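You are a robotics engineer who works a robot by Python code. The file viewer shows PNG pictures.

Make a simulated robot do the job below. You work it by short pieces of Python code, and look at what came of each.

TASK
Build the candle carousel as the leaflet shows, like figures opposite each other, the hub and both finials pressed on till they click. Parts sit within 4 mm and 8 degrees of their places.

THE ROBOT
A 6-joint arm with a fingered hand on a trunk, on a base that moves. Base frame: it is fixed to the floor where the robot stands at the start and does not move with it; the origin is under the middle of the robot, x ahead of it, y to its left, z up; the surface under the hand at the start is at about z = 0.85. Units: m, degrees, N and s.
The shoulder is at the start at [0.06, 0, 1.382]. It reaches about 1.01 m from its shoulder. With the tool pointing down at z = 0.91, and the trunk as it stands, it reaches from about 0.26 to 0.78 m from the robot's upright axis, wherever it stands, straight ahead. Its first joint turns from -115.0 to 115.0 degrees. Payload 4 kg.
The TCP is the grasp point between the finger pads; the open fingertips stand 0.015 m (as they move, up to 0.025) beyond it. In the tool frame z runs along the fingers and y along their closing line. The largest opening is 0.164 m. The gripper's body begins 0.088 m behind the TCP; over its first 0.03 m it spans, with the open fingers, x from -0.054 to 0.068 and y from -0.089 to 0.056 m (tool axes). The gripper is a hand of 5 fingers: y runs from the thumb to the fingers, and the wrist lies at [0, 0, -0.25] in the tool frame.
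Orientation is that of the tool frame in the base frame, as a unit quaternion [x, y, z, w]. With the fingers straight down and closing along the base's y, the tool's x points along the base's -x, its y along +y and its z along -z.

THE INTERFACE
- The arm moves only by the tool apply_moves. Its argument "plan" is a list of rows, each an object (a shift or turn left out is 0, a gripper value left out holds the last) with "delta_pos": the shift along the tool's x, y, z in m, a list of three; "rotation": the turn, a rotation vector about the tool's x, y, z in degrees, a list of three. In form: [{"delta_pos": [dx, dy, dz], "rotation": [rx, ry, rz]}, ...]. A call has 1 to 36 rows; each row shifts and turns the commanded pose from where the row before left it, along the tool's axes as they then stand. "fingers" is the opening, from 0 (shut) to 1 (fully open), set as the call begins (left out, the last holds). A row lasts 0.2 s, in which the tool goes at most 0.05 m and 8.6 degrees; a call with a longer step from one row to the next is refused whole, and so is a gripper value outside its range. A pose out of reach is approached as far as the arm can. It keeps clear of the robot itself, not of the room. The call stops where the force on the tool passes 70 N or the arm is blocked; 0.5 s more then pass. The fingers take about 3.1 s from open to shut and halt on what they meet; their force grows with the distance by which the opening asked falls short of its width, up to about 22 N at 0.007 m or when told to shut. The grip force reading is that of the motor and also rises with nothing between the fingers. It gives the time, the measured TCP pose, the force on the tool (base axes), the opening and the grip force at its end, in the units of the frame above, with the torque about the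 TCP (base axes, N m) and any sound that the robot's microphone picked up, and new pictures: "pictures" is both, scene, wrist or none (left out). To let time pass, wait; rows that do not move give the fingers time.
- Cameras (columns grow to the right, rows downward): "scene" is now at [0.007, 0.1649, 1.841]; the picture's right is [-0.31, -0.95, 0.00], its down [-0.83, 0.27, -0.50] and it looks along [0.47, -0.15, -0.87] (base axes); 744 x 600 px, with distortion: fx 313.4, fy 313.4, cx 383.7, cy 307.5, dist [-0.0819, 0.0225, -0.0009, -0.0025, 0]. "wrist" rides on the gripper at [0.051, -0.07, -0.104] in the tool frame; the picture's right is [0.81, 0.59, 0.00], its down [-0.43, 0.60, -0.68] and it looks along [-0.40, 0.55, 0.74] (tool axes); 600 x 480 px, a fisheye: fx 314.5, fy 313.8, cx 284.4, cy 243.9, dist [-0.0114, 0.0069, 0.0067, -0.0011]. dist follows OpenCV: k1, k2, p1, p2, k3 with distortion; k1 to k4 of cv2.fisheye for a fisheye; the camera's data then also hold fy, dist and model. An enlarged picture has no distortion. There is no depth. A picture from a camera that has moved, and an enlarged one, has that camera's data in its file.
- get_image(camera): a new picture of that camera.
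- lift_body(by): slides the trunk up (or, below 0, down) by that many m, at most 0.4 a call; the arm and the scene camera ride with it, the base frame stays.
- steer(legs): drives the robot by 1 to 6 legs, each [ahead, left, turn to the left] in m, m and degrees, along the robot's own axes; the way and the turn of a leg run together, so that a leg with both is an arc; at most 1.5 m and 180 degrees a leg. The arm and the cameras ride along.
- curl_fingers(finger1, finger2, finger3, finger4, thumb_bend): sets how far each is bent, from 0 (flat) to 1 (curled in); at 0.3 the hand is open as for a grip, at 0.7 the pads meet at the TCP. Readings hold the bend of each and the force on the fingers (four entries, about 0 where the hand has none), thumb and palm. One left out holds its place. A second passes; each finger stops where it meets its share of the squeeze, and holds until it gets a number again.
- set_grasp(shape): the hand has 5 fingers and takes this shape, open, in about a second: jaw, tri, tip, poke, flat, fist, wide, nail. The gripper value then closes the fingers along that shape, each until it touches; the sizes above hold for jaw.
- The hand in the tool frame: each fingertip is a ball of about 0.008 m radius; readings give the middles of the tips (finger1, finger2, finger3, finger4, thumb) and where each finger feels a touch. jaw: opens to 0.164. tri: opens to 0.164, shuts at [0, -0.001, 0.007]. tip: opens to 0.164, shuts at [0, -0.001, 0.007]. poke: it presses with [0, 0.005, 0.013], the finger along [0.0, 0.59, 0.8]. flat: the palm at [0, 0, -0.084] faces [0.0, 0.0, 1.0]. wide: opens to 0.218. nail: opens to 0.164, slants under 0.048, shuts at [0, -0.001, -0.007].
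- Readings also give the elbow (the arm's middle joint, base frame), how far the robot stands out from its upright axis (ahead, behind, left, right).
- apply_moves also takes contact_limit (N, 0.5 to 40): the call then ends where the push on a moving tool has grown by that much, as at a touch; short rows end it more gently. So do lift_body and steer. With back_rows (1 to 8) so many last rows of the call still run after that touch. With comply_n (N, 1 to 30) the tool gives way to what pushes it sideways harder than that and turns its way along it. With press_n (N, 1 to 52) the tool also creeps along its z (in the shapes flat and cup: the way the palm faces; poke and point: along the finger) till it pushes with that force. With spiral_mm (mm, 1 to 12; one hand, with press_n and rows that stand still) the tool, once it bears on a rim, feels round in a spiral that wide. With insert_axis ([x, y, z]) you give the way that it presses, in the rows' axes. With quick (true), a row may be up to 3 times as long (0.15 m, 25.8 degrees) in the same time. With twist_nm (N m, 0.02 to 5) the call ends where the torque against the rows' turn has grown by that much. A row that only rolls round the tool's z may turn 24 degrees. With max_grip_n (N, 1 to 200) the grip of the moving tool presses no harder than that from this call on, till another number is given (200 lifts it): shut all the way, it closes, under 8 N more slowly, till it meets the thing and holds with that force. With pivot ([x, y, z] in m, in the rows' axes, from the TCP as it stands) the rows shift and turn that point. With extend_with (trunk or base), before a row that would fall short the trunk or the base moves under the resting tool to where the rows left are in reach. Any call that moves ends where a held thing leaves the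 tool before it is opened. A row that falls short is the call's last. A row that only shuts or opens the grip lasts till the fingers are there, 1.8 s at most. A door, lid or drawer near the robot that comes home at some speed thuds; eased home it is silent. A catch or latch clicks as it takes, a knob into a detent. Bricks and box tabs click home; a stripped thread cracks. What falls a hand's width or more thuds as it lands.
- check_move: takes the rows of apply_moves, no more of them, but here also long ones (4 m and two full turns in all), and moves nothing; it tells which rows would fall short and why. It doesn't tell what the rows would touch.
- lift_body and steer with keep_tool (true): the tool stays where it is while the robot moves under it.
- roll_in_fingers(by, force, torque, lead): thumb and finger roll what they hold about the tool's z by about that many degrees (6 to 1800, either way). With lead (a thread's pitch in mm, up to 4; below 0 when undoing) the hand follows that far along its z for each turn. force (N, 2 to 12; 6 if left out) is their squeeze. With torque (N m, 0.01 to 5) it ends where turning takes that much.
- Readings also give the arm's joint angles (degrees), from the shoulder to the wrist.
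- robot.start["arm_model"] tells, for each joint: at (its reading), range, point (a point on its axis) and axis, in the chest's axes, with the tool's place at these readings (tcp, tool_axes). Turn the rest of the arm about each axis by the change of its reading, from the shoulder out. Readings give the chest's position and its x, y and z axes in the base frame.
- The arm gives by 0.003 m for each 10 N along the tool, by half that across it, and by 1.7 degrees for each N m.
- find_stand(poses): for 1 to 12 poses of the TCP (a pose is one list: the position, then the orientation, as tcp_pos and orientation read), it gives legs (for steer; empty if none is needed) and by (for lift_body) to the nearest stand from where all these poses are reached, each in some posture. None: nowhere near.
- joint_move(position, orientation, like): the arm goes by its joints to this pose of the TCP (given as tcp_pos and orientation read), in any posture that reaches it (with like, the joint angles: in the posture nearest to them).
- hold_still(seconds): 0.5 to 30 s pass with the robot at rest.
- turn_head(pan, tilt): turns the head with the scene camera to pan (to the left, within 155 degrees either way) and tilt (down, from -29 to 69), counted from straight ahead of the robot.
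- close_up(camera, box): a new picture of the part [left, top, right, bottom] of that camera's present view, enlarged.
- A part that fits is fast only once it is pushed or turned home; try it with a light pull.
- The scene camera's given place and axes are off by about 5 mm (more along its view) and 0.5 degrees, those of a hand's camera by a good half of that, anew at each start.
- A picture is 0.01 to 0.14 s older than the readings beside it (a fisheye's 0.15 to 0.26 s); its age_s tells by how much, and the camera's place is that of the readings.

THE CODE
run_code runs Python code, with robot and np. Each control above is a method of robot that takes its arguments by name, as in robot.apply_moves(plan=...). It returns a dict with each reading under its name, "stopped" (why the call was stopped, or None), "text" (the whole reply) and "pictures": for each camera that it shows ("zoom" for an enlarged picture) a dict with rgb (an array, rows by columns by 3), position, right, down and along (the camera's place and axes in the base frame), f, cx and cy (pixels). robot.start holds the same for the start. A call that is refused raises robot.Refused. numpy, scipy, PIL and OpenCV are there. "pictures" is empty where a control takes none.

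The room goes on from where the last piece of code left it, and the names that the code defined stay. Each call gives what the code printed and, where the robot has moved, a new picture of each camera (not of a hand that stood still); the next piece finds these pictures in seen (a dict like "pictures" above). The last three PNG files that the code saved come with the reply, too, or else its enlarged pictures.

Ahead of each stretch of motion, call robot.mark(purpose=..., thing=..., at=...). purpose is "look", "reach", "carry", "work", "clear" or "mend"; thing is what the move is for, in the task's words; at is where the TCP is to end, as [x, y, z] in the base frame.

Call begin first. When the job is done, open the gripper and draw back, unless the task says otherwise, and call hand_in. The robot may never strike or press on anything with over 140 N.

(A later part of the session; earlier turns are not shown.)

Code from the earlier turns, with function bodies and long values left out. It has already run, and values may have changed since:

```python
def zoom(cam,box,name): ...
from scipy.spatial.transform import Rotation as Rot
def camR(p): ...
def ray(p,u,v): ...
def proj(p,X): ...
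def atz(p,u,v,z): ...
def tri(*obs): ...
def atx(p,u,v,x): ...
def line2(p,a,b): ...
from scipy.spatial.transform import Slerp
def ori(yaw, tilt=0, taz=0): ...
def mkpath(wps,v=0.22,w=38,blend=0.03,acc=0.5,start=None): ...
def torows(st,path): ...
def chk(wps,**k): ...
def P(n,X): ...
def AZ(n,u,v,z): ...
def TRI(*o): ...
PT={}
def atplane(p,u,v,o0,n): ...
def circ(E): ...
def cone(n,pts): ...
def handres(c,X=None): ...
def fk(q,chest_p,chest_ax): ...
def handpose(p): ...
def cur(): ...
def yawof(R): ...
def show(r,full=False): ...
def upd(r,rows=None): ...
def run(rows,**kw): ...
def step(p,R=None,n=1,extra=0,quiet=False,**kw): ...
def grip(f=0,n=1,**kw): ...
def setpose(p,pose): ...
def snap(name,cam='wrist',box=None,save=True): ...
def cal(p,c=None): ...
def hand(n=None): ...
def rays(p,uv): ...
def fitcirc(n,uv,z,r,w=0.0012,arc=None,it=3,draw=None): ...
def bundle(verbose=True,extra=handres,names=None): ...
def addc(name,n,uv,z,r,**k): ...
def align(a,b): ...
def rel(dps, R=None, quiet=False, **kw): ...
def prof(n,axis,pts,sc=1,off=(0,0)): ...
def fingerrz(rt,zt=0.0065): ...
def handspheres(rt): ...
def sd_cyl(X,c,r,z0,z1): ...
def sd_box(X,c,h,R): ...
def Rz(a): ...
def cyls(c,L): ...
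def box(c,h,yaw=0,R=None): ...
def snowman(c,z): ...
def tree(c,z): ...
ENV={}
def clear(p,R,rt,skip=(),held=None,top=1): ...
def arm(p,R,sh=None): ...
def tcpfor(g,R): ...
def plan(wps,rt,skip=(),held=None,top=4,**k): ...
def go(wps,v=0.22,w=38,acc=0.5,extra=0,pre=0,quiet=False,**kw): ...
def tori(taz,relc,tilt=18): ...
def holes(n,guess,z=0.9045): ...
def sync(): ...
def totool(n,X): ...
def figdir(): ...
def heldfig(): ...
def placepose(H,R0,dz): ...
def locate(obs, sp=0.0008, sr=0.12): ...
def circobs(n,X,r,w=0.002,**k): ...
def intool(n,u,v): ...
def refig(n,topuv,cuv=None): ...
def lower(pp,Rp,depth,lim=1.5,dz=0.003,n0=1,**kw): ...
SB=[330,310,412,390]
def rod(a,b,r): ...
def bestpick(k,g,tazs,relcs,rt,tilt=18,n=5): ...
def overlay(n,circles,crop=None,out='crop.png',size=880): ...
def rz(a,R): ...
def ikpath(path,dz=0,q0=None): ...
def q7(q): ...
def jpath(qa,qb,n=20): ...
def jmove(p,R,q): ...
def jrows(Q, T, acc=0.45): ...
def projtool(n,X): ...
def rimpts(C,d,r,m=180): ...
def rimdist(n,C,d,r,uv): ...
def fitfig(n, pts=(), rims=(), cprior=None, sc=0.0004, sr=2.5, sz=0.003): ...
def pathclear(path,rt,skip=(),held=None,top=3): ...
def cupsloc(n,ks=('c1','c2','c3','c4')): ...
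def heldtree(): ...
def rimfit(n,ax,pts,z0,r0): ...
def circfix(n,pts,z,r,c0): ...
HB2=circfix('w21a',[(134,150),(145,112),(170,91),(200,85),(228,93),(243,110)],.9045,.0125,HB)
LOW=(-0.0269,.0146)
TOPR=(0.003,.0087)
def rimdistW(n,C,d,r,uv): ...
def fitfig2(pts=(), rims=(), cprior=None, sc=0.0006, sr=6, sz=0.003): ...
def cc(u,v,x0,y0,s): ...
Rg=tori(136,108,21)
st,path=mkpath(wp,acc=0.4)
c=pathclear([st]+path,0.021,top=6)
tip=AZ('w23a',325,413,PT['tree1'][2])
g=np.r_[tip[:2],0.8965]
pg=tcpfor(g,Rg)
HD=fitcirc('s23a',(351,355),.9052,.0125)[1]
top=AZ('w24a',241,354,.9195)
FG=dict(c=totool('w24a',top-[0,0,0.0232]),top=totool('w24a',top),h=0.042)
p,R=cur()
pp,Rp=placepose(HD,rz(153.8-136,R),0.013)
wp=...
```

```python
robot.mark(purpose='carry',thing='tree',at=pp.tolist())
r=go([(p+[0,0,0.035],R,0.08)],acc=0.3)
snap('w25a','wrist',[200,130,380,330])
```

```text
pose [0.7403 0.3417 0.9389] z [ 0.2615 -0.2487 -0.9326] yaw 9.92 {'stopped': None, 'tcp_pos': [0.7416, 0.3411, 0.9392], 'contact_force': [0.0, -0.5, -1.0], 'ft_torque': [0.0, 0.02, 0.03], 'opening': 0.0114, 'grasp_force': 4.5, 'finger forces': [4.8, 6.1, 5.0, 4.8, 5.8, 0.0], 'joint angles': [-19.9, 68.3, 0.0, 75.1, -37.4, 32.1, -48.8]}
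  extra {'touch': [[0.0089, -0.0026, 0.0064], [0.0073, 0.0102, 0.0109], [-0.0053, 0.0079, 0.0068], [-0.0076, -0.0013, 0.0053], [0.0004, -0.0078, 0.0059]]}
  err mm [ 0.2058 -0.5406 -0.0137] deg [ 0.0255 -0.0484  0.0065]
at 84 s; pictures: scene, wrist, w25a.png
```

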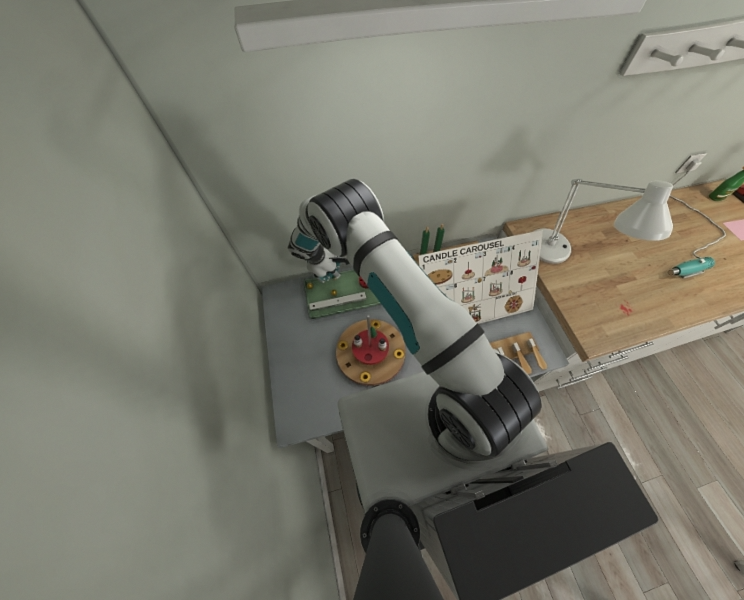

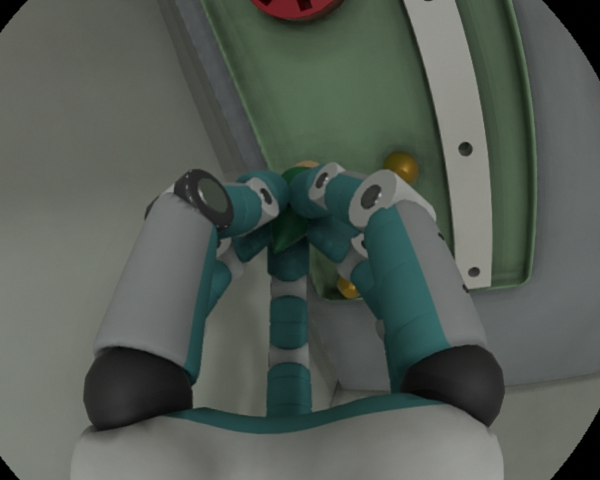

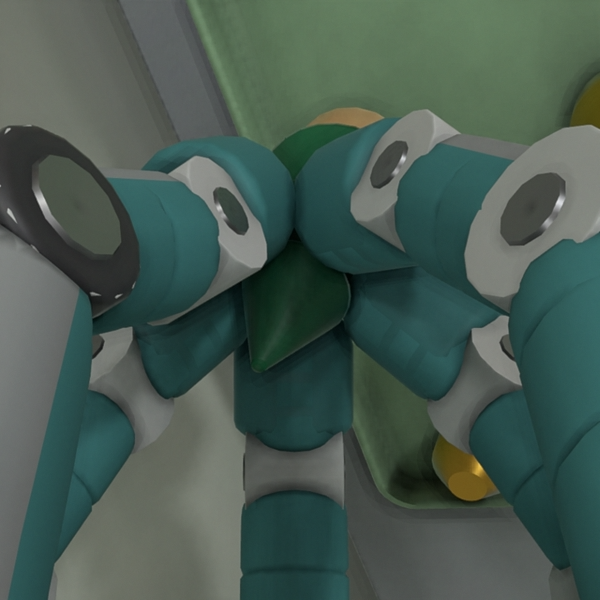

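```python
n='w25a'
for k in range(2):fitfig2([(n,0.0232,(257,370))],[(n,-0.042,.0117,u) for u in[(312,122),(335,109),(360,108),(382,116)]]+[(n,*LOW,u) for u in[(275,152),(300,131),(330,124),(355,127)]]+[(n,*TOPR,(350,295))],cprior=[0.0003,0.0003,0])
d=figdir();print('lean',np.degrees(np.arccos(-d[2])))
p,R=cur();pp,Rp=placepose(HD,rz(153.8-136,R),0.013);print(pp,Rp.apply([0,0,-1]),clear(pp-[0,0,0.021],Rp,0.02,top=4))
wp=[(p+[-0.01,0,0.025],R,0.1),([0.62,0.385,0.995],rz(0,R),0.2),([0.46,0.42,1.0],rz(8,R),0.2),([0.378,0.385,0.995],Rp,0.16),(pp+[-0.028,0.024,0.015],Rp,0.12),(pp+[-0.003,0.002,0.006],Rp,0.08),(pp,Rp,0.05)]
st,path=mkpath(wp,acc=0.45);c=pathclear([st]+path,0.016,held=heldtree(),top=5);assert min(c.values())>4
assert robot.check_move(plan=torows(st,path))['text'].startswith('every')
robot.mark(purpose='carry',thing='tree',at=pp.tolist())
r=go(wp,acc=0.45)
snap('w26a','wrist',[200,130,380,330])
snap('w26b','wrist',[100,0,480,250])
snap('s26a','scene',SB)
```

```text
fig c [0.88 0.52 6.28] moved [ 0.67  0.41 -1.8 ] turned [-3.27 -3.13] res [ 0.2 -0.3  0.3  0.1 -0.3 -0.8 -0.8  0.1  0.6  0.8  0.4  1.   0.4 -0.6 -0.5 -0.5] 
 bottom [0.7431 0.3378 0.8908] dir [-0.0475  0.063   0.9969]
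fig c [0.92 0.46 6.18] moved [ 0.04 -0.06 -0.1 ] turned [ 0.02 -0.03] res [ 0.2 -0.2  0.2  0.1 -0.3 -0.8 -0.8  0.1  0.6  0.8  0.4  1.   0.3 -0.   0.  -0. ] 
 bottom [0.743  0.3378 0.8909] dir [-0.048   0.0626  0.9969]
lean 16.696130611152135
[0.3963 0.3082 0.9657] [-0.2636  0.1144  0.9578] [(5.7, 'figC', 4), (6.3, 'figA', 3), (8.9, 'shaft', 4), (18.7, 'platform', 1)]
clearance [(9.6, 'shaft', 4, 19), (11.5, 'platform', 9, 19), (17.3, 'figC', 4, 19), (18.2, 'figA', 3, 19), (35.5, 'trayrim0', 9, 0)]
pose [0.3971 0.308  0.9664] z [ 0.2597 -0.116  -0.9587] yaw 27.41 {'stopped': None, 'tcp_pos': [0.3969, 0.3084, 0.9665], 'contact_force': [0.4, 0.3, 0.3], 'ft_torque': [0.0, 0.01, 0.02], 'opening': 0.011, 'grasp_force': 4.7, 'finger forces': [4.6, 6.0, 6.2, 4.9, 4.9, 0.0], 'joint angles': [-31.0, 43.0, 0.0, 141.4, -135.8, 19.4, 49.8]}
  extra {'touch': [[0.0088, -0.0009, 0.0063], [0.0069, 0.0103, 0.0119], [-0.0052, 0.0082, 0.0067], [-0.0083, -0.0012, 0.0059], [0.0, -0.0082, 0.0067]]}
  err mm [ 0.8256 -0.2284  0.6735] deg [-0.0447  0.2047 -0.2006]
at 88 s; pictures: scene, wrist, w26a.png, w26b.png, s26a.png
```

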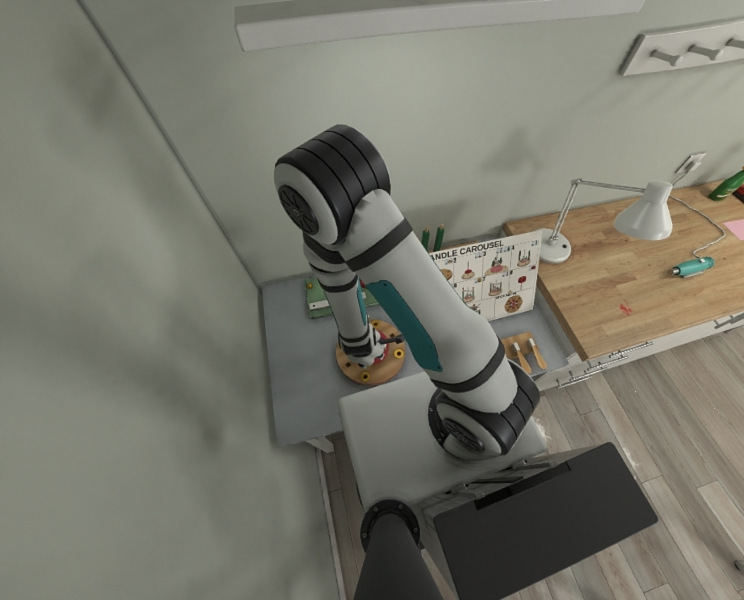

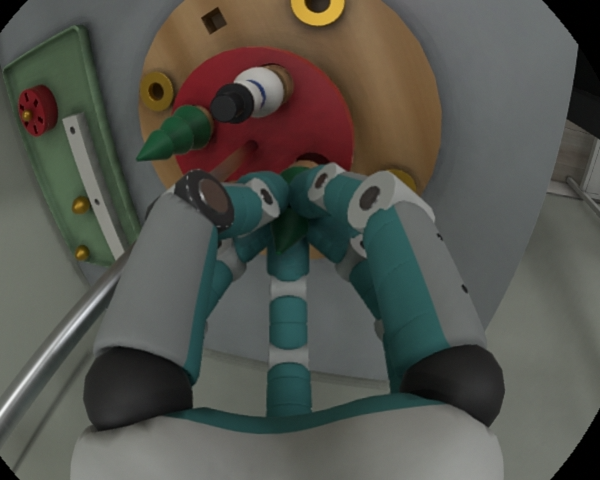

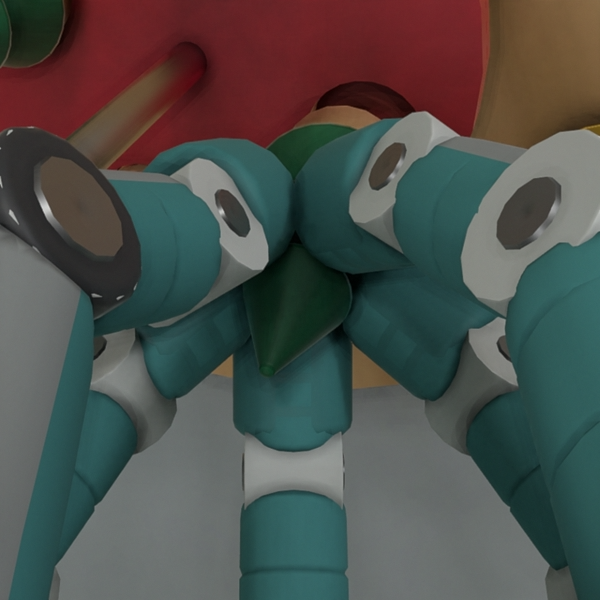

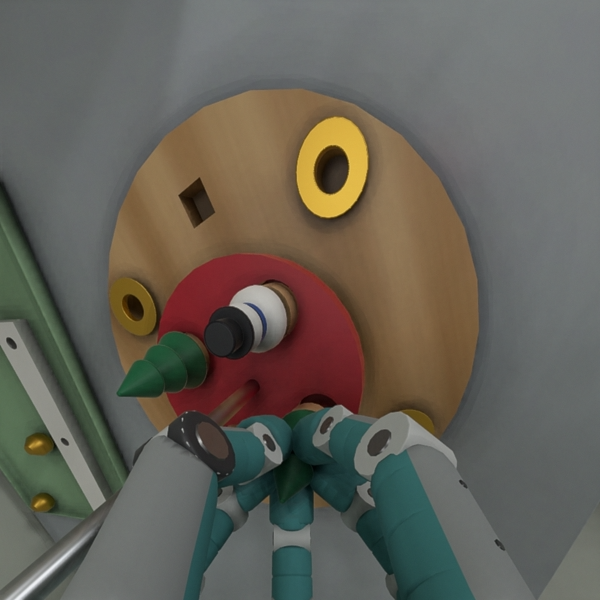

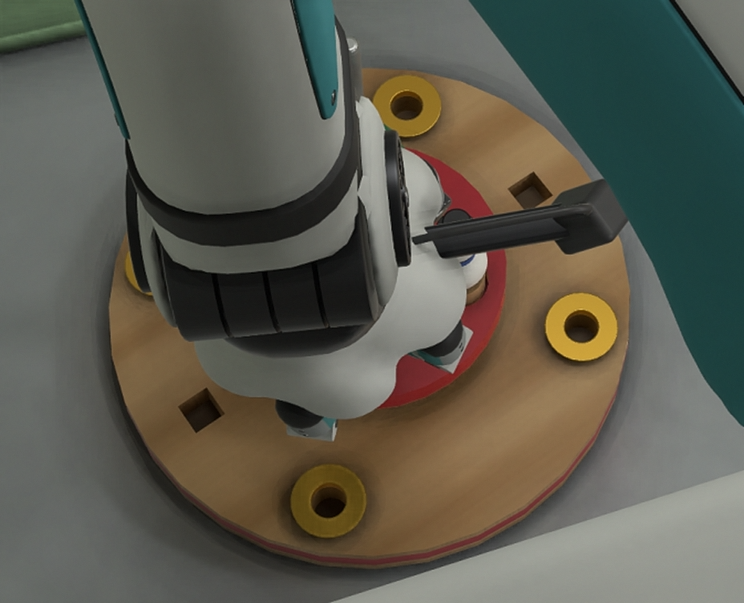

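```python
n='w26a'
locate([circobs('w26b',PT['c4'],.0075,w=0.0015),circobs('w26b',PT['c1'],.0075,w=0.0015),('w26b',PT['s1'],196.5,202.5)])
HD2=circfix(n,[(316,106),(328,91),(350,82),(375,83),(398,94),(414,110)],.9052,.0125,HD);print(HD)
for k in range(2):fitfig2([(n,0.0232,(267,371))],[(n,-0.042,.0117,u) for u in[(299,122),(320,109),(345,106),(375,116)]]+[(n,*LOW,u) for u in[(269,149),(290,131),(320,124),(350,128)]]+[(n,*TOPR,(352,297))],cprior=[0.0005,0.0003,0])
d=figdir();print('lean',np.degrees(np.arccos(-d[2])))
hp,hR=hand();dd=hR.apply(figdir());c=hp+hR.apply(FG['c']);b=c-dd*FG['h']
overlay(n,[(b,.0117,(0,255,255),dd),(c+dd*LOW[0],LOW[1],(255,255,255),dd),(c+dd*TOPR[0],TOPR[1],(255,255,255),dd),(HD2,.0125,(255,255,0))],(220,60,460,380),size=600)
sync();R=cur()[1]
pp,Rp=placepose(HD2,R,0.005)
for f in(0,0.5,1):
    Rq=Slerp([0,1],Rot.concatenate([R,Rp]))(f);pq=np.r_[HD2[:2],0.9095]-Rq.apply(FG['c']-figdir()*FG['h']);print(f,clear(pq-[0,0,0.013],Rq,0.019,top=3),np.degrees(np.arccos(Rq.apply(figdir())[2])))
```

```text
w26b [331.  170.1] [0.3903 0.2063 0.8766] 7.67 0.92
   w26b [132.6 307.3] [0.5177 0.2468 0.8762] 7.24 0.51
locate ('wrist', 40) [-1.01  0.19 -0.67] [0.01 0.13 0.09] res mm [0.21 0.09 0.27]
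circle [0.3968 0.308 ] [-3.1  1.5  1.6  0.5 -1.2 -1.  -0.1  0.5]
[0.3969 0.3074 0.9052]
fig c [0.93 0.56 6.31] moved [0.01 0.1  0.12] turned [-1.36 -3.03] res [ 0.1  0.   0.3  0.1 -0.1 -0.1 -0.8  0.5  0.1 -0.1  0.3  0.7  0.4  0.  -0.2 -0.5] 
 bottom [0.3985 0.3072 0.9173] dir [-0.0513  0.0093  0.9986]
fig c [0.93 0.57 6.31] moved [-0.  0.  0.] turned [-0.   -0.01] res [ 0.1  0.   0.3  0.1 -0.1 -0.1 -0.8  0.5  0.1 -0.1  0.3  0.7  0.4  0.  -0.  -0. ] 
 bottom [0.3985 0.3072 0.9173] dir [-0.0514  0.0093  0.9986]
lean 13.507590515614211
0 [(8.0, 'figC', 4), (8.9, 'figA', 3), (10.7, 'shaft', 4)] 2.9969431056603777
0.5 [(7.3, 'figC', 4), (7.4, 'figA', 3), (8.5, 'shaft', 5)] 1.498471552829758
code82:12: RuntimeWarning: invalid value encountered in arccos
  Rq=Slerp([0,1],Rot.concatenate([R,Rp]))(f);pq=np.r_[HD2[:2],0.9095]-Rq.apply(FG['c']-figdir()*FG['h']);print(f,clear(pq-[0,0,0.013],Rq,0.019,top=3),np.degrees(np.arccos(Rq.apply(figdir())[2])))
1 [(4.6, 'shaft', 5), (6.0, 'figA', 3), (6.6, 'figC', 4)] nan
at 88 s; pictures: crop.png
```

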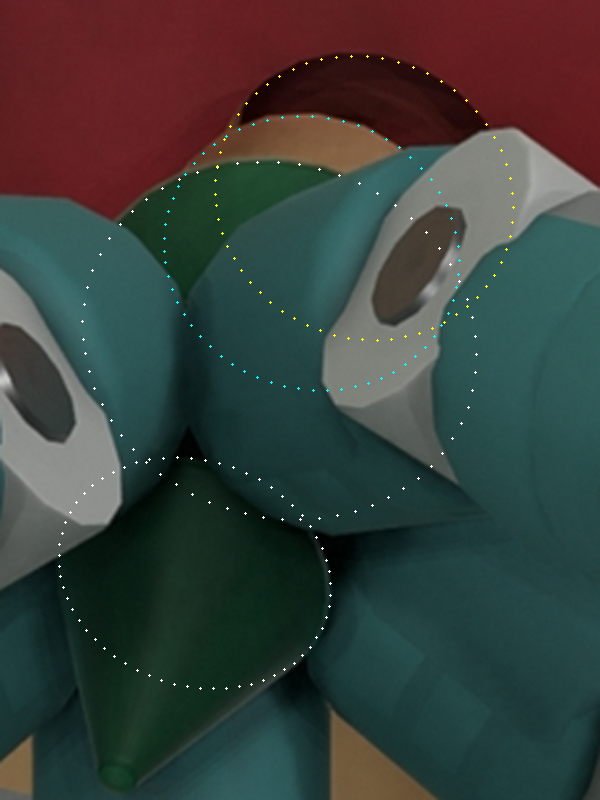

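```python
Rq=Slerp([0,1],Rot.concatenate([R,Rp]))(0.3);pq=np.r_[HD2[:2]+[-0.0002,0.0001],0.9102]-Rq.apply(FG['c']-figdir()*FG['h'])
robot.mark(purpose='carry',thing='tree',at=(pq-[0,0,0.013]).tolist())
r=lower(pq,Rq,0.0145,lim=1.5,dz=0.002,n0=2)
snap('w27a','wrist',[200,130,380,330])
```

```text
pose [0.3963 0.3093 0.9535] z [ 0.2451 -0.1134 -0.9628] yaw 27.48 {'stopped': "stopped in row 8: the force on the tool changed by as much as was asked; the commanded pose now lies on the row's line, as far along as the tool got", 'tcp_pos': [0.3966, 0.3097, 0.9539], 'contact_force': [0.9, -0.3, -0.4], 'ft_torque': [0.03, 0.01, -0.01], 'opening': 0.011, 'grasp_force': 4.5, 'finger forces': [6.2, 3.8, 6.7, 4.7, 4.5, 0.0], 'joint angles': [-30.8, 45.6, 0.0, 139.9, -138.1, 19.3, 51.9]}
  extra {'touch': [[0.0093, -0.0022, 0.0068], [0.0053, 0.0067, 0.0067], [-0.0059, 0.0066, 0.006], [-0.0078, -0.0024, 0.006], [0.0005, -0.0074, 0.0058]], 'stopped in row 8': "the force on the tool changed by as much as was asked; the commanded pose now lies on the row's line, as far along as the tool got"}
  sank mm [ 1.6557  0.2517 -5.0359]
at 90 s; pictures: scene, wrist, w27a.png
```

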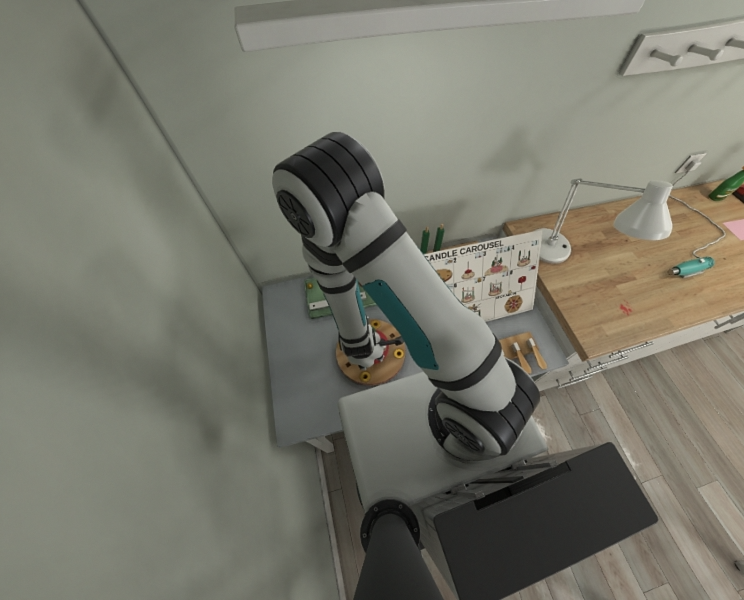

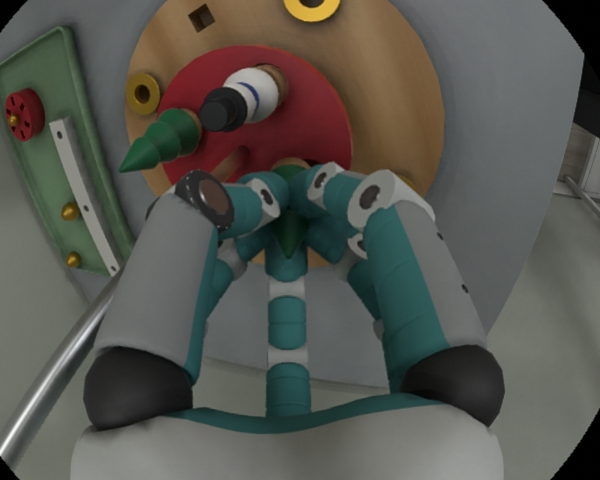

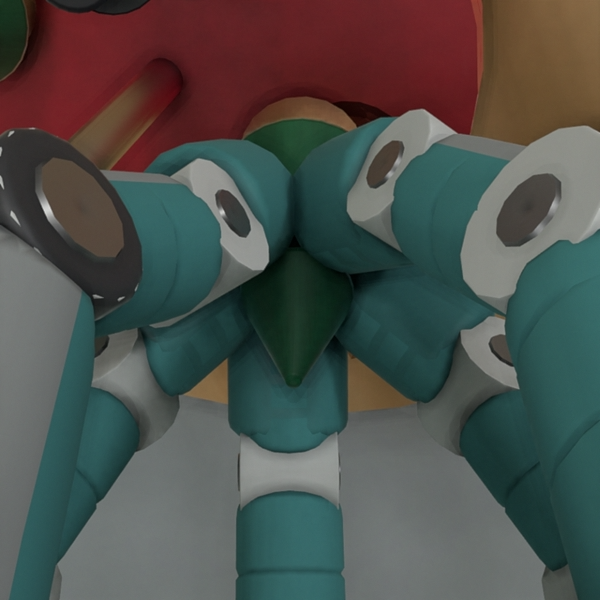

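```python
n='w27a'
snap('w27b','wrist',[100,0,480,250],save=False);snap('w27c','wrist',[240,135,350,215])
locate([circobs('w27b',PT['c4'],.0075,w=0.002,arc=(-40,170)),circobs('w27b',PT['c1'],.0075,w=0.002)])
for k in range(2):fitfig2([(n,0.0232,(293,381))],[(n,-0.042,.0117,u) for u in[(247,127),(268,104),(300,97),(330,102),(354,122)]]+[(n,*LOW,u) for u in[(247,137),(272,122),(300,119),(345,130)]]+[(n,*TOPR,(245,297)),(n,*TOPR,(352,297))],cprior=[0,0,0],sr=15)
d=figdir();print('lean',np.degrees(np.arccos(-d[2])))
hp,hR=hand();dd=hR.apply(figdir());c=hp+hR.apply(FG['c']);b=c-dd*FG['h']
overlay('w27c',[(b,.0117,(0,255,255),dd),(c+dd*LOW[0],LOW[1],(255,255,255),dd),(HD2,.0125,(255,255,0))],size=800)
snap('w27d','wrist',[0,140,280,470])
```

```text
w27b [323.5 158.2] [0.3891 0.2056 0.8766] 7.78 0.98
   w27b [113.7 308. ] [0.5169 0.2464 0.8762] 7.22 0.58
locate ('wrist', 42) [-0.04  0.51 -1.15] [0.03 0.08 0.06] res mm [0.09 0.12]
fig c [0.4  0.5  6.42] moved [-0.53 -0.07  0.11] turned [-5.78 -9.38] res [ 0.7 -0.3  0.4  0.6 -1.  -0.2  0.2 -0.3  0.7 -0.3  0.2 -1.6 -0.   0.7  0.8  0.  -0.4 -0.6] 
 bottom [0.4058 0.306  0.905 ] dir [-0.2097  0.0816  0.9744]
fig c [0.4  0.5  6.42] moved [ 0. -0. -0.] turned [ 0. -0.] res [ 0.7 -0.3  0.4  0.6 -1.  -0.2  0.2 -0.4  0.7 -0.3  0.2 -1.6 -0.1  0.7  0.8 -0.   0.  -0. ] 
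 bottom [0.4058 0.306  0.905 ] dir [-0.2097  0.0816  0.9744]
lean 2.7298625977043054
at 90 s; pictures: w27c.png, crop.png, w27d.png
```

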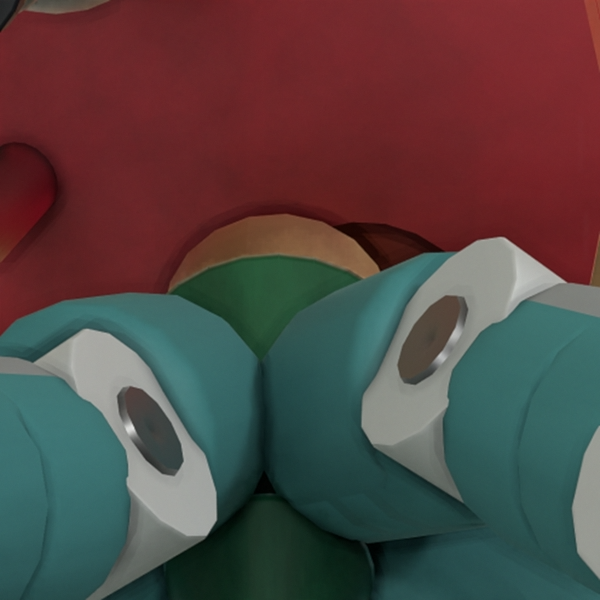

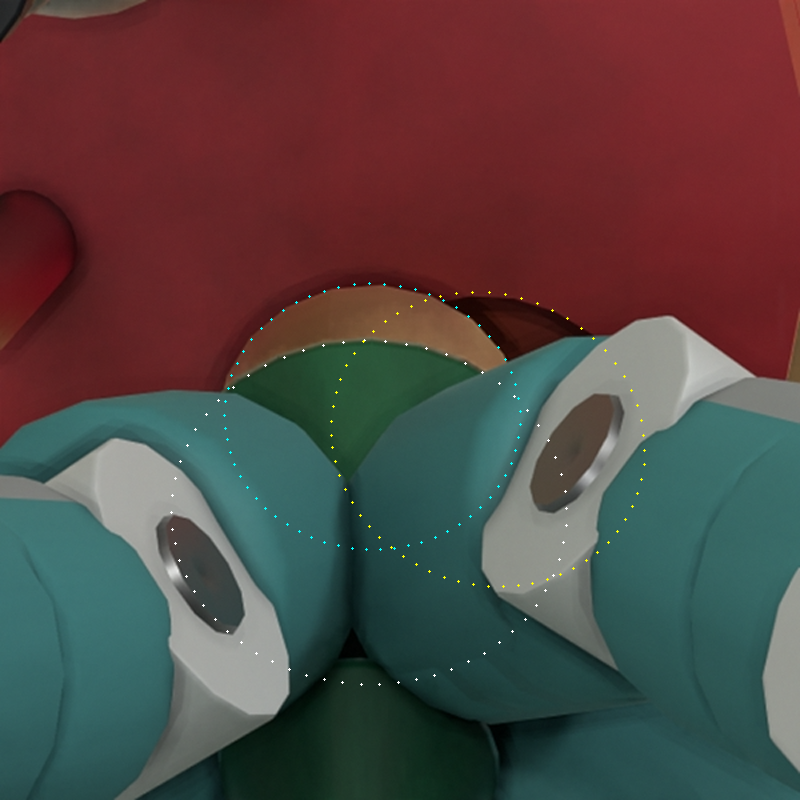

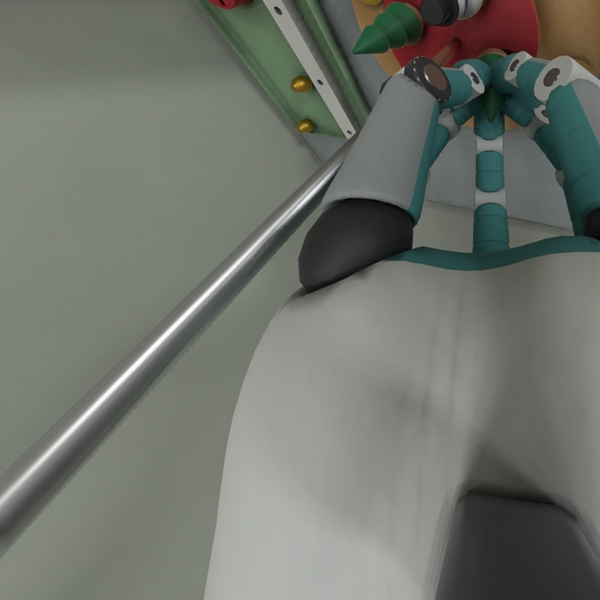

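```python
sync();p,R=cur()
Rq=tori(154,107.5,10.5)
def footpose(Rq,H,dz):
    # foot's middle dz above the turntable, the axis passing through H
    D=Rq.apply(figdir());return np.array(H)+D*dz/D[2]-Rq.apply(FG['c']-figdir()*FG['h']),D
HD3=np.array([0.3968,0.3081,0.905])
pq,D=footpose(Rq,HD3,0.0045);print(pq-p,D,clear(pq-D*0.012,Rq,0.019,top=4))
robot.mark(purpose='mend',thing='tree',at=pq.tolist())
r=go([(p+[-0.002,0.0005,0.004],R,0.03),(pq,Rq,0.03)],acc=0.25,w=12)
snap('w28a','wrist',[200,130,380,330]);snap('w28b','wrist',[100,0,480,250],save=False);snap('w28c','wrist',[240,135,350,215])
```

```text
[-0.0057  0.0007  0.0052] [-0.1288  0.0484  0.9905] [(3.7, 'shaft', 5), (8.6, 'figC', 4), (9.4, 'figA', 3), (21.9, 'platform', 1)]
pose [0.39   0.3104 0.9576] z [ 0.1647 -0.0778 -0.9833] yaw 27.51 {'stopped': None, 'tcp_pos': [0.3903, 0.3106, 0.9582], 'contact_force': [-0.3, -0.7, -0.6], 'ft_torque': [0.02, -0.02, -0.04], 'opening': 0.0107, 'grasp_force': 5.4, 'finger forces': [6.0, 4.5, 6.3, 4.5, 4.6, 0.1], 'joint angles': [-28.1, 43.6, 0.0, 139.6, -138.9, 12.7, 49.6]}
  extra {'touch': [[0.0086, -0.0015, 0.0062], [0.0051, 0.0071, 0.0067], [-0.0052, 0.0068, 0.0059], [-0.0077, -0.0022, 0.0058], [0.0005, -0.0084, 0.006]]}
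  err mm [-0.3367 -0.1782  0.1003] deg [ 0.1177 -0.0538  0.0228]
at 92 s; pictures: scene, wrist, w28a.png, w28c.png
```

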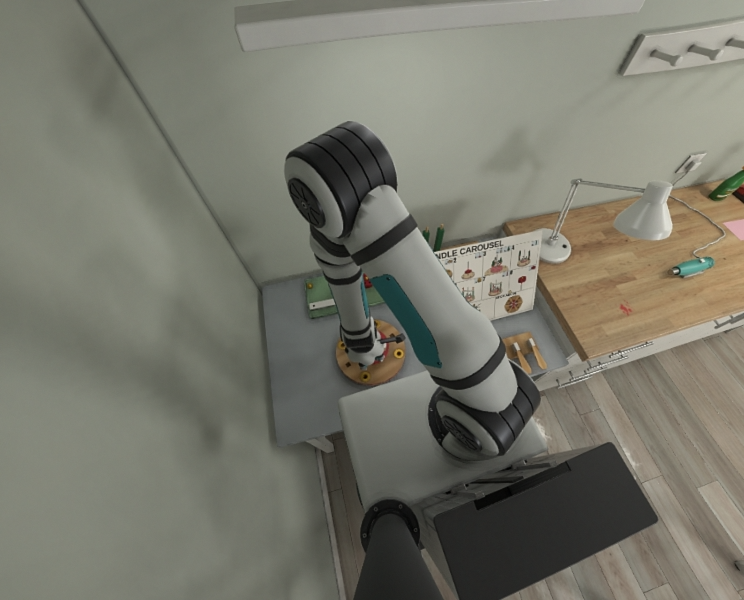

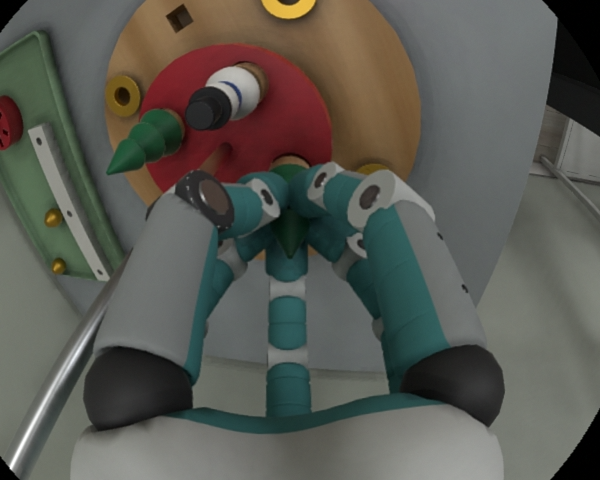

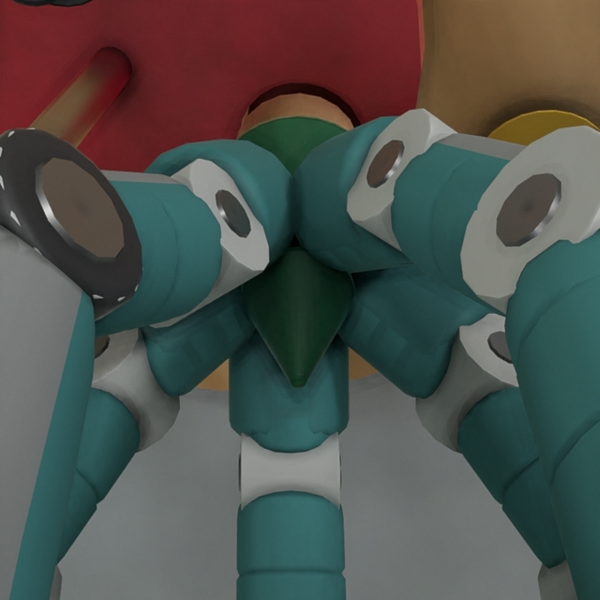

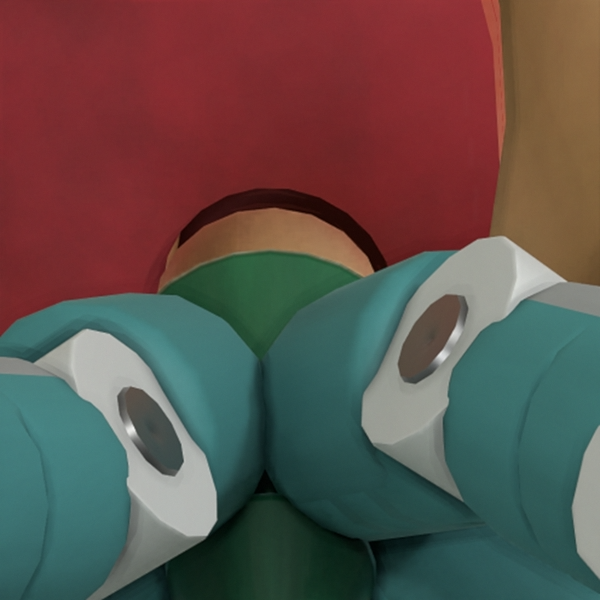

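```python
n='w28c'
locate([circobs('w28b',PT['c4'],.0075,w=0.002,arc=(-40,170)),circobs('w28b',PT['c1'],.0075,w=0.002)])
HD4=circfix(n,[(161,280),(180,232),(222,198),(270,188),(320,197),(365,228),(386,264)],.905,.0125,HD3)
fitfig2([('w28a',0.0232,(298,382))],[(n,-0.042,.0117,u) for u in[(180,247),(205,225),(240,212),(275,208),(315,216),(350,238),(372,268)]]+[(n,*LOW,u) for u in[(165,290),(210,261),(270,251),(330,260),(358,276)]]+[('w28a',*TOPR,(246,297)),('w28a',*TOPR,(353,297))],cprior=[0.0003,0.0003,0],sr=15)
sync();p,R=cur()
pq,D=footpose(R,HD4,0.004);print(pq-p,D)
path=[(pq,R)]+[(pq-D*s,R) for s in np.arange(0.002,0.0131,0.0018)]
robot.mark(purpose='carry',thing='tree',at=path[-1][0].tolist())
r=run(torows((p,R),path),contact_limit=1.5);show(r);print((cur()[0]-pq)*1000)
snap('w29c','wrist',[240,135,350,215])
```

```text
w28b [292.9 154.2] [0.3887 0.2063 0.8766] 7.78 0.98
   w28b [ 84.6 306.6] [0.5161 0.2472 0.8762] 7.31 0.58
locate ('wrist', 44) [ 0.14  0.01 -0.77] [-0.01  0.04  0.02] res mm [0.08 0.09]
circle [0.3967 0.3081] [ 2.2 -0.2 -0.8 -1.   0.5  1.5  0.4 -0.1  0. ]
fig c [0.55 0.52 6.5 ] moved [0.15 0.02 0.08] turned [-0.35 -1.57] res [ 0.7 -0.5  0.3  0.3 -0.5 -0.4 -0.2 -0.2 -0.1 -0.1  0.6  0.1  0.6 -0.1 -1.5 -0.   0.4  0.4  0.  -0.  -0.1] 
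 bottom [0.3968 0.3075 0.9089] dir [-0.152   0.0618  0.9864]
[-0.0007  0.0008  0.0001] [-0.152   0.0618  0.9864]
pose [0.3914 0.3105 0.9462] z [ 0.1646 -0.0757 -0.9835] yaw 27.54 {'stopped': "stopped in row 8: the force on the tool changed by as much as was asked; the commanded pose now lies on the row's line, as far along as the tool got", 'tcp_pos': [0.3913, 0.3107, 0.9461], 'contact_force': [-1.3, 0.4, 0.7], 'ft_torque': [0.05, 0.02, 0.02], 'opening': 0.0098, 'grasp_force': 4.6, 'finger forces': [6.7, 4.6, 7.5, 4.1, 4.7, 0.1], 'joint angles': [-27.8, 45.9, 0.0, 138.4, -142.1, 13.5, 52.7]}
  extra {'touch': [[0.0097, -0.0014, 0.0058], [0.0054, 0.008, 0.0075], [-0.0046, 0.0071, 0.0071], [-0.008, -0.0009, 0.0045], [0.0003, -0.0071, 0.0062]], 'stopped in row 8': "the force on the tool changed by as much as was asked; the commanded pose now lies on the row's line, as far along as the tool got"}
[  2.1262  -0.7607 -10.7664]
at 94 s; pictures: scene, wrist, w29c.png
```

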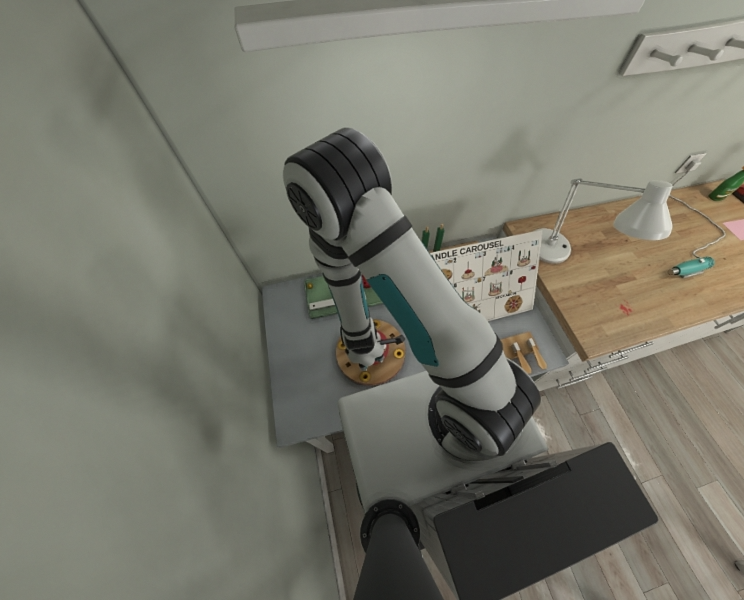

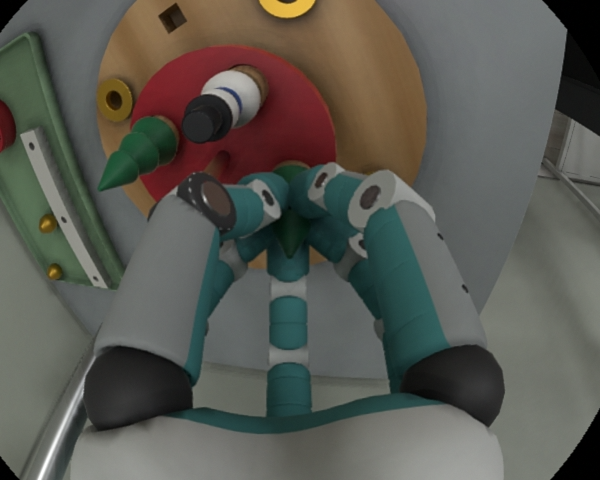

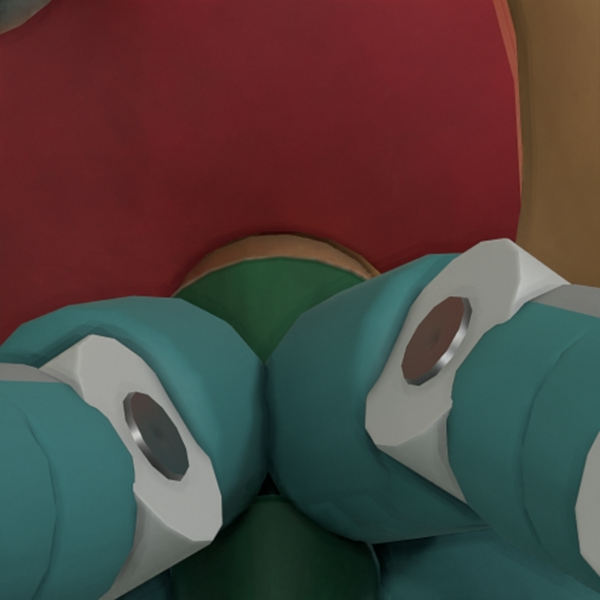

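```python
ENV['figD']=tree(HD4,0.8965)
for k in('postL','postR'):
    c=PT[k];ENV[k]=(lambda c:(lambda X:np.minimum(sd_box(X,np.r_[c[:2],0.952],np.array([.0105,.0105,.076]),Rz(-3)),sd_cyl(X,c,.004,0.9,1.048))))(c.copy())
for i in range(1,5):ENV['cand%d'%i]=cyls(PT['cand%d'%i],[(0.007,0.86,0.935),(0.003,0.86,0.947)])
ENV['stand']=box([0.69,-0.115,0.864],[0.066,0.145,0.014],-3)
p,R=cur();zt=-R.apply([0,0,1])
Rg=ori(-3);pg=np.r_[PT['postR'][:2],1.0185]
wp=[(p+zt*0.03,R,0.07),(p+[-0.018,0.035,0.06],R,0.12),([0.43,0.405,1.045],ori(22,10,125),0.18),([0.54,0.36,1.10],ori(12,3,110),0.22),([0.66,0.12,1.125],ori(2),0.25),(pg+[-0.004,0.005,0.09],Rg,0.2),(pg+[0,0,0.055],Rg,0.08)]
plan(wp,0.0245,acc=0.4,top=8)
print(np.round(ikpath(mkpath(wp,acc=0.4)[1])[::2]))
print(clear(pg,Rg,0.028,top=4))
```

```text
clearance [(2.0, 'figD', 3, 1), (4.1, 'figC', 4, 0), (4.1, 'shaft', 5, 0), (4.6, 'figA', 3, 0), (11.8, 'wall', 3, 25), (19.0, 'postR', 0, 25), (22.6, 'platform', 1, 0), (29.3, 'postL', 1, 25)]
25 rows; every row is in reach
[[ -28.   45.  139. -142.   13.   52.]
 [ -29.   41.  141. -134.   11.   45.]
 [ -34.   35.  142. -102.    9.   19.]
 [ -37.   32.  134.  -38.   16.  -40.]
 [ -32.   31.  124.  -18.   26.  -61.]
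 [ -22.   31.  116.   -6.   33.  -76.]
 [ -11.   32.  111.   -3.   36.  -86.]
 [   0.   35.  104.   -1.   41.  -94.]
 [   9.   40.   93.    0.   46. -101.]
 [  15.   47.   83.    0.   50. -105.]
 [  20.   54.   70.    0.   56. -108.]
 [  22.   60.   63.    0.   57. -109.]
 [  22.   61.   62.    0.   56. -109.]]
[(4.5, 'postR', 1), (7.3, 'postL', 1), (9.2, 'wall', 3), (67.2, 'leafback', 0)]
at 94 s; pictures: scene, wrist
```

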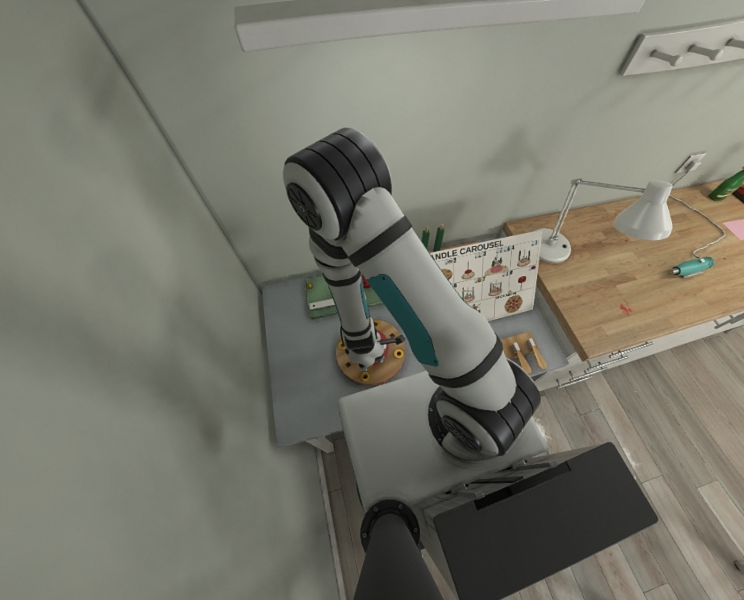

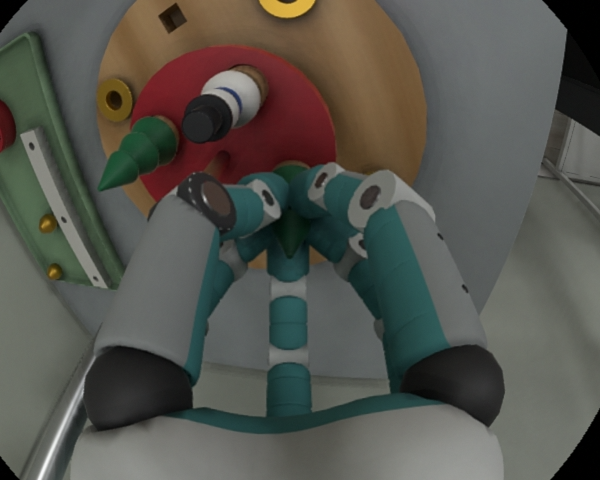

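```python
wp=[(p+zt*0.03,R,0.07),(p+[-0.016,0.035,0.06],ori(26,13,138),0.1),([0.43,0.405,1.045],ori(22,13,120),0.13),([0.54,0.36,1.10],ori(12,4,110),0.2),([0.66,0.12,1.125],ori(2),0.24),(pg+[-0.004,0.005,0.09],Rg,0.2),(pg+[0,0,0.055],Rg,0.08)]
st,path=mkpath(wp,acc=0.4);c=pathclear([st]+path,0.0245,top=6);print(np.round(ikpath(path)[:10,3]));assert min(c.values())>1.5
robot.mark(purpose='reach',thing='post',at=path[-1][0].tolist())
r=go(wp,acc=0.4,pre=3,fingers=0.2)
snap('s30a','scene',SB)
snap('w30a','wrist',[200,60,380,260])
snap('s30b','scene',[405,205,475,270])
```

```text
clearance [(2.0, 'figD', 3, 1), (4.1, 'figC', 4, 0), (4.1, 'shaft', 5, 0), (4.6, 'figA', 3, 0), (11.8, 'wall', 3, 26), (19.0, 'postR', 0, 26)]
[-142. -139. -131. -114.  -90.  -67.  -49.  -38.  -30.  -23.]
pose [ 0.7282 -0.0641  1.0742] z [ 0.0048 -0.0023 -1.    ] yaw -3.01 {'stopped': None, 'tcp_pos': [0.7286, -0.0633, 1.0742], 'contact_force': [-0.4, -0.1, -0.6], 'ft_torque': [-0.02, 0.01, 0.01], 'opening': 0.0337, 'grasp_force': 0.0, 'finger forces': [0.0, 0.1, 0.0, 0.1, 0.1, 0.0], 'joint angles': [22.0, 60.3, 0.0, 64.1, 0.1, 55.2, -109.1]}
  err mm [-0.6921 -0.1099  0.726 ] deg [-0.1344 -0.2775 -0.0099]
at 102 s; pictures: scene, wrist, s30a.png, w30a.png, s30b.png
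```

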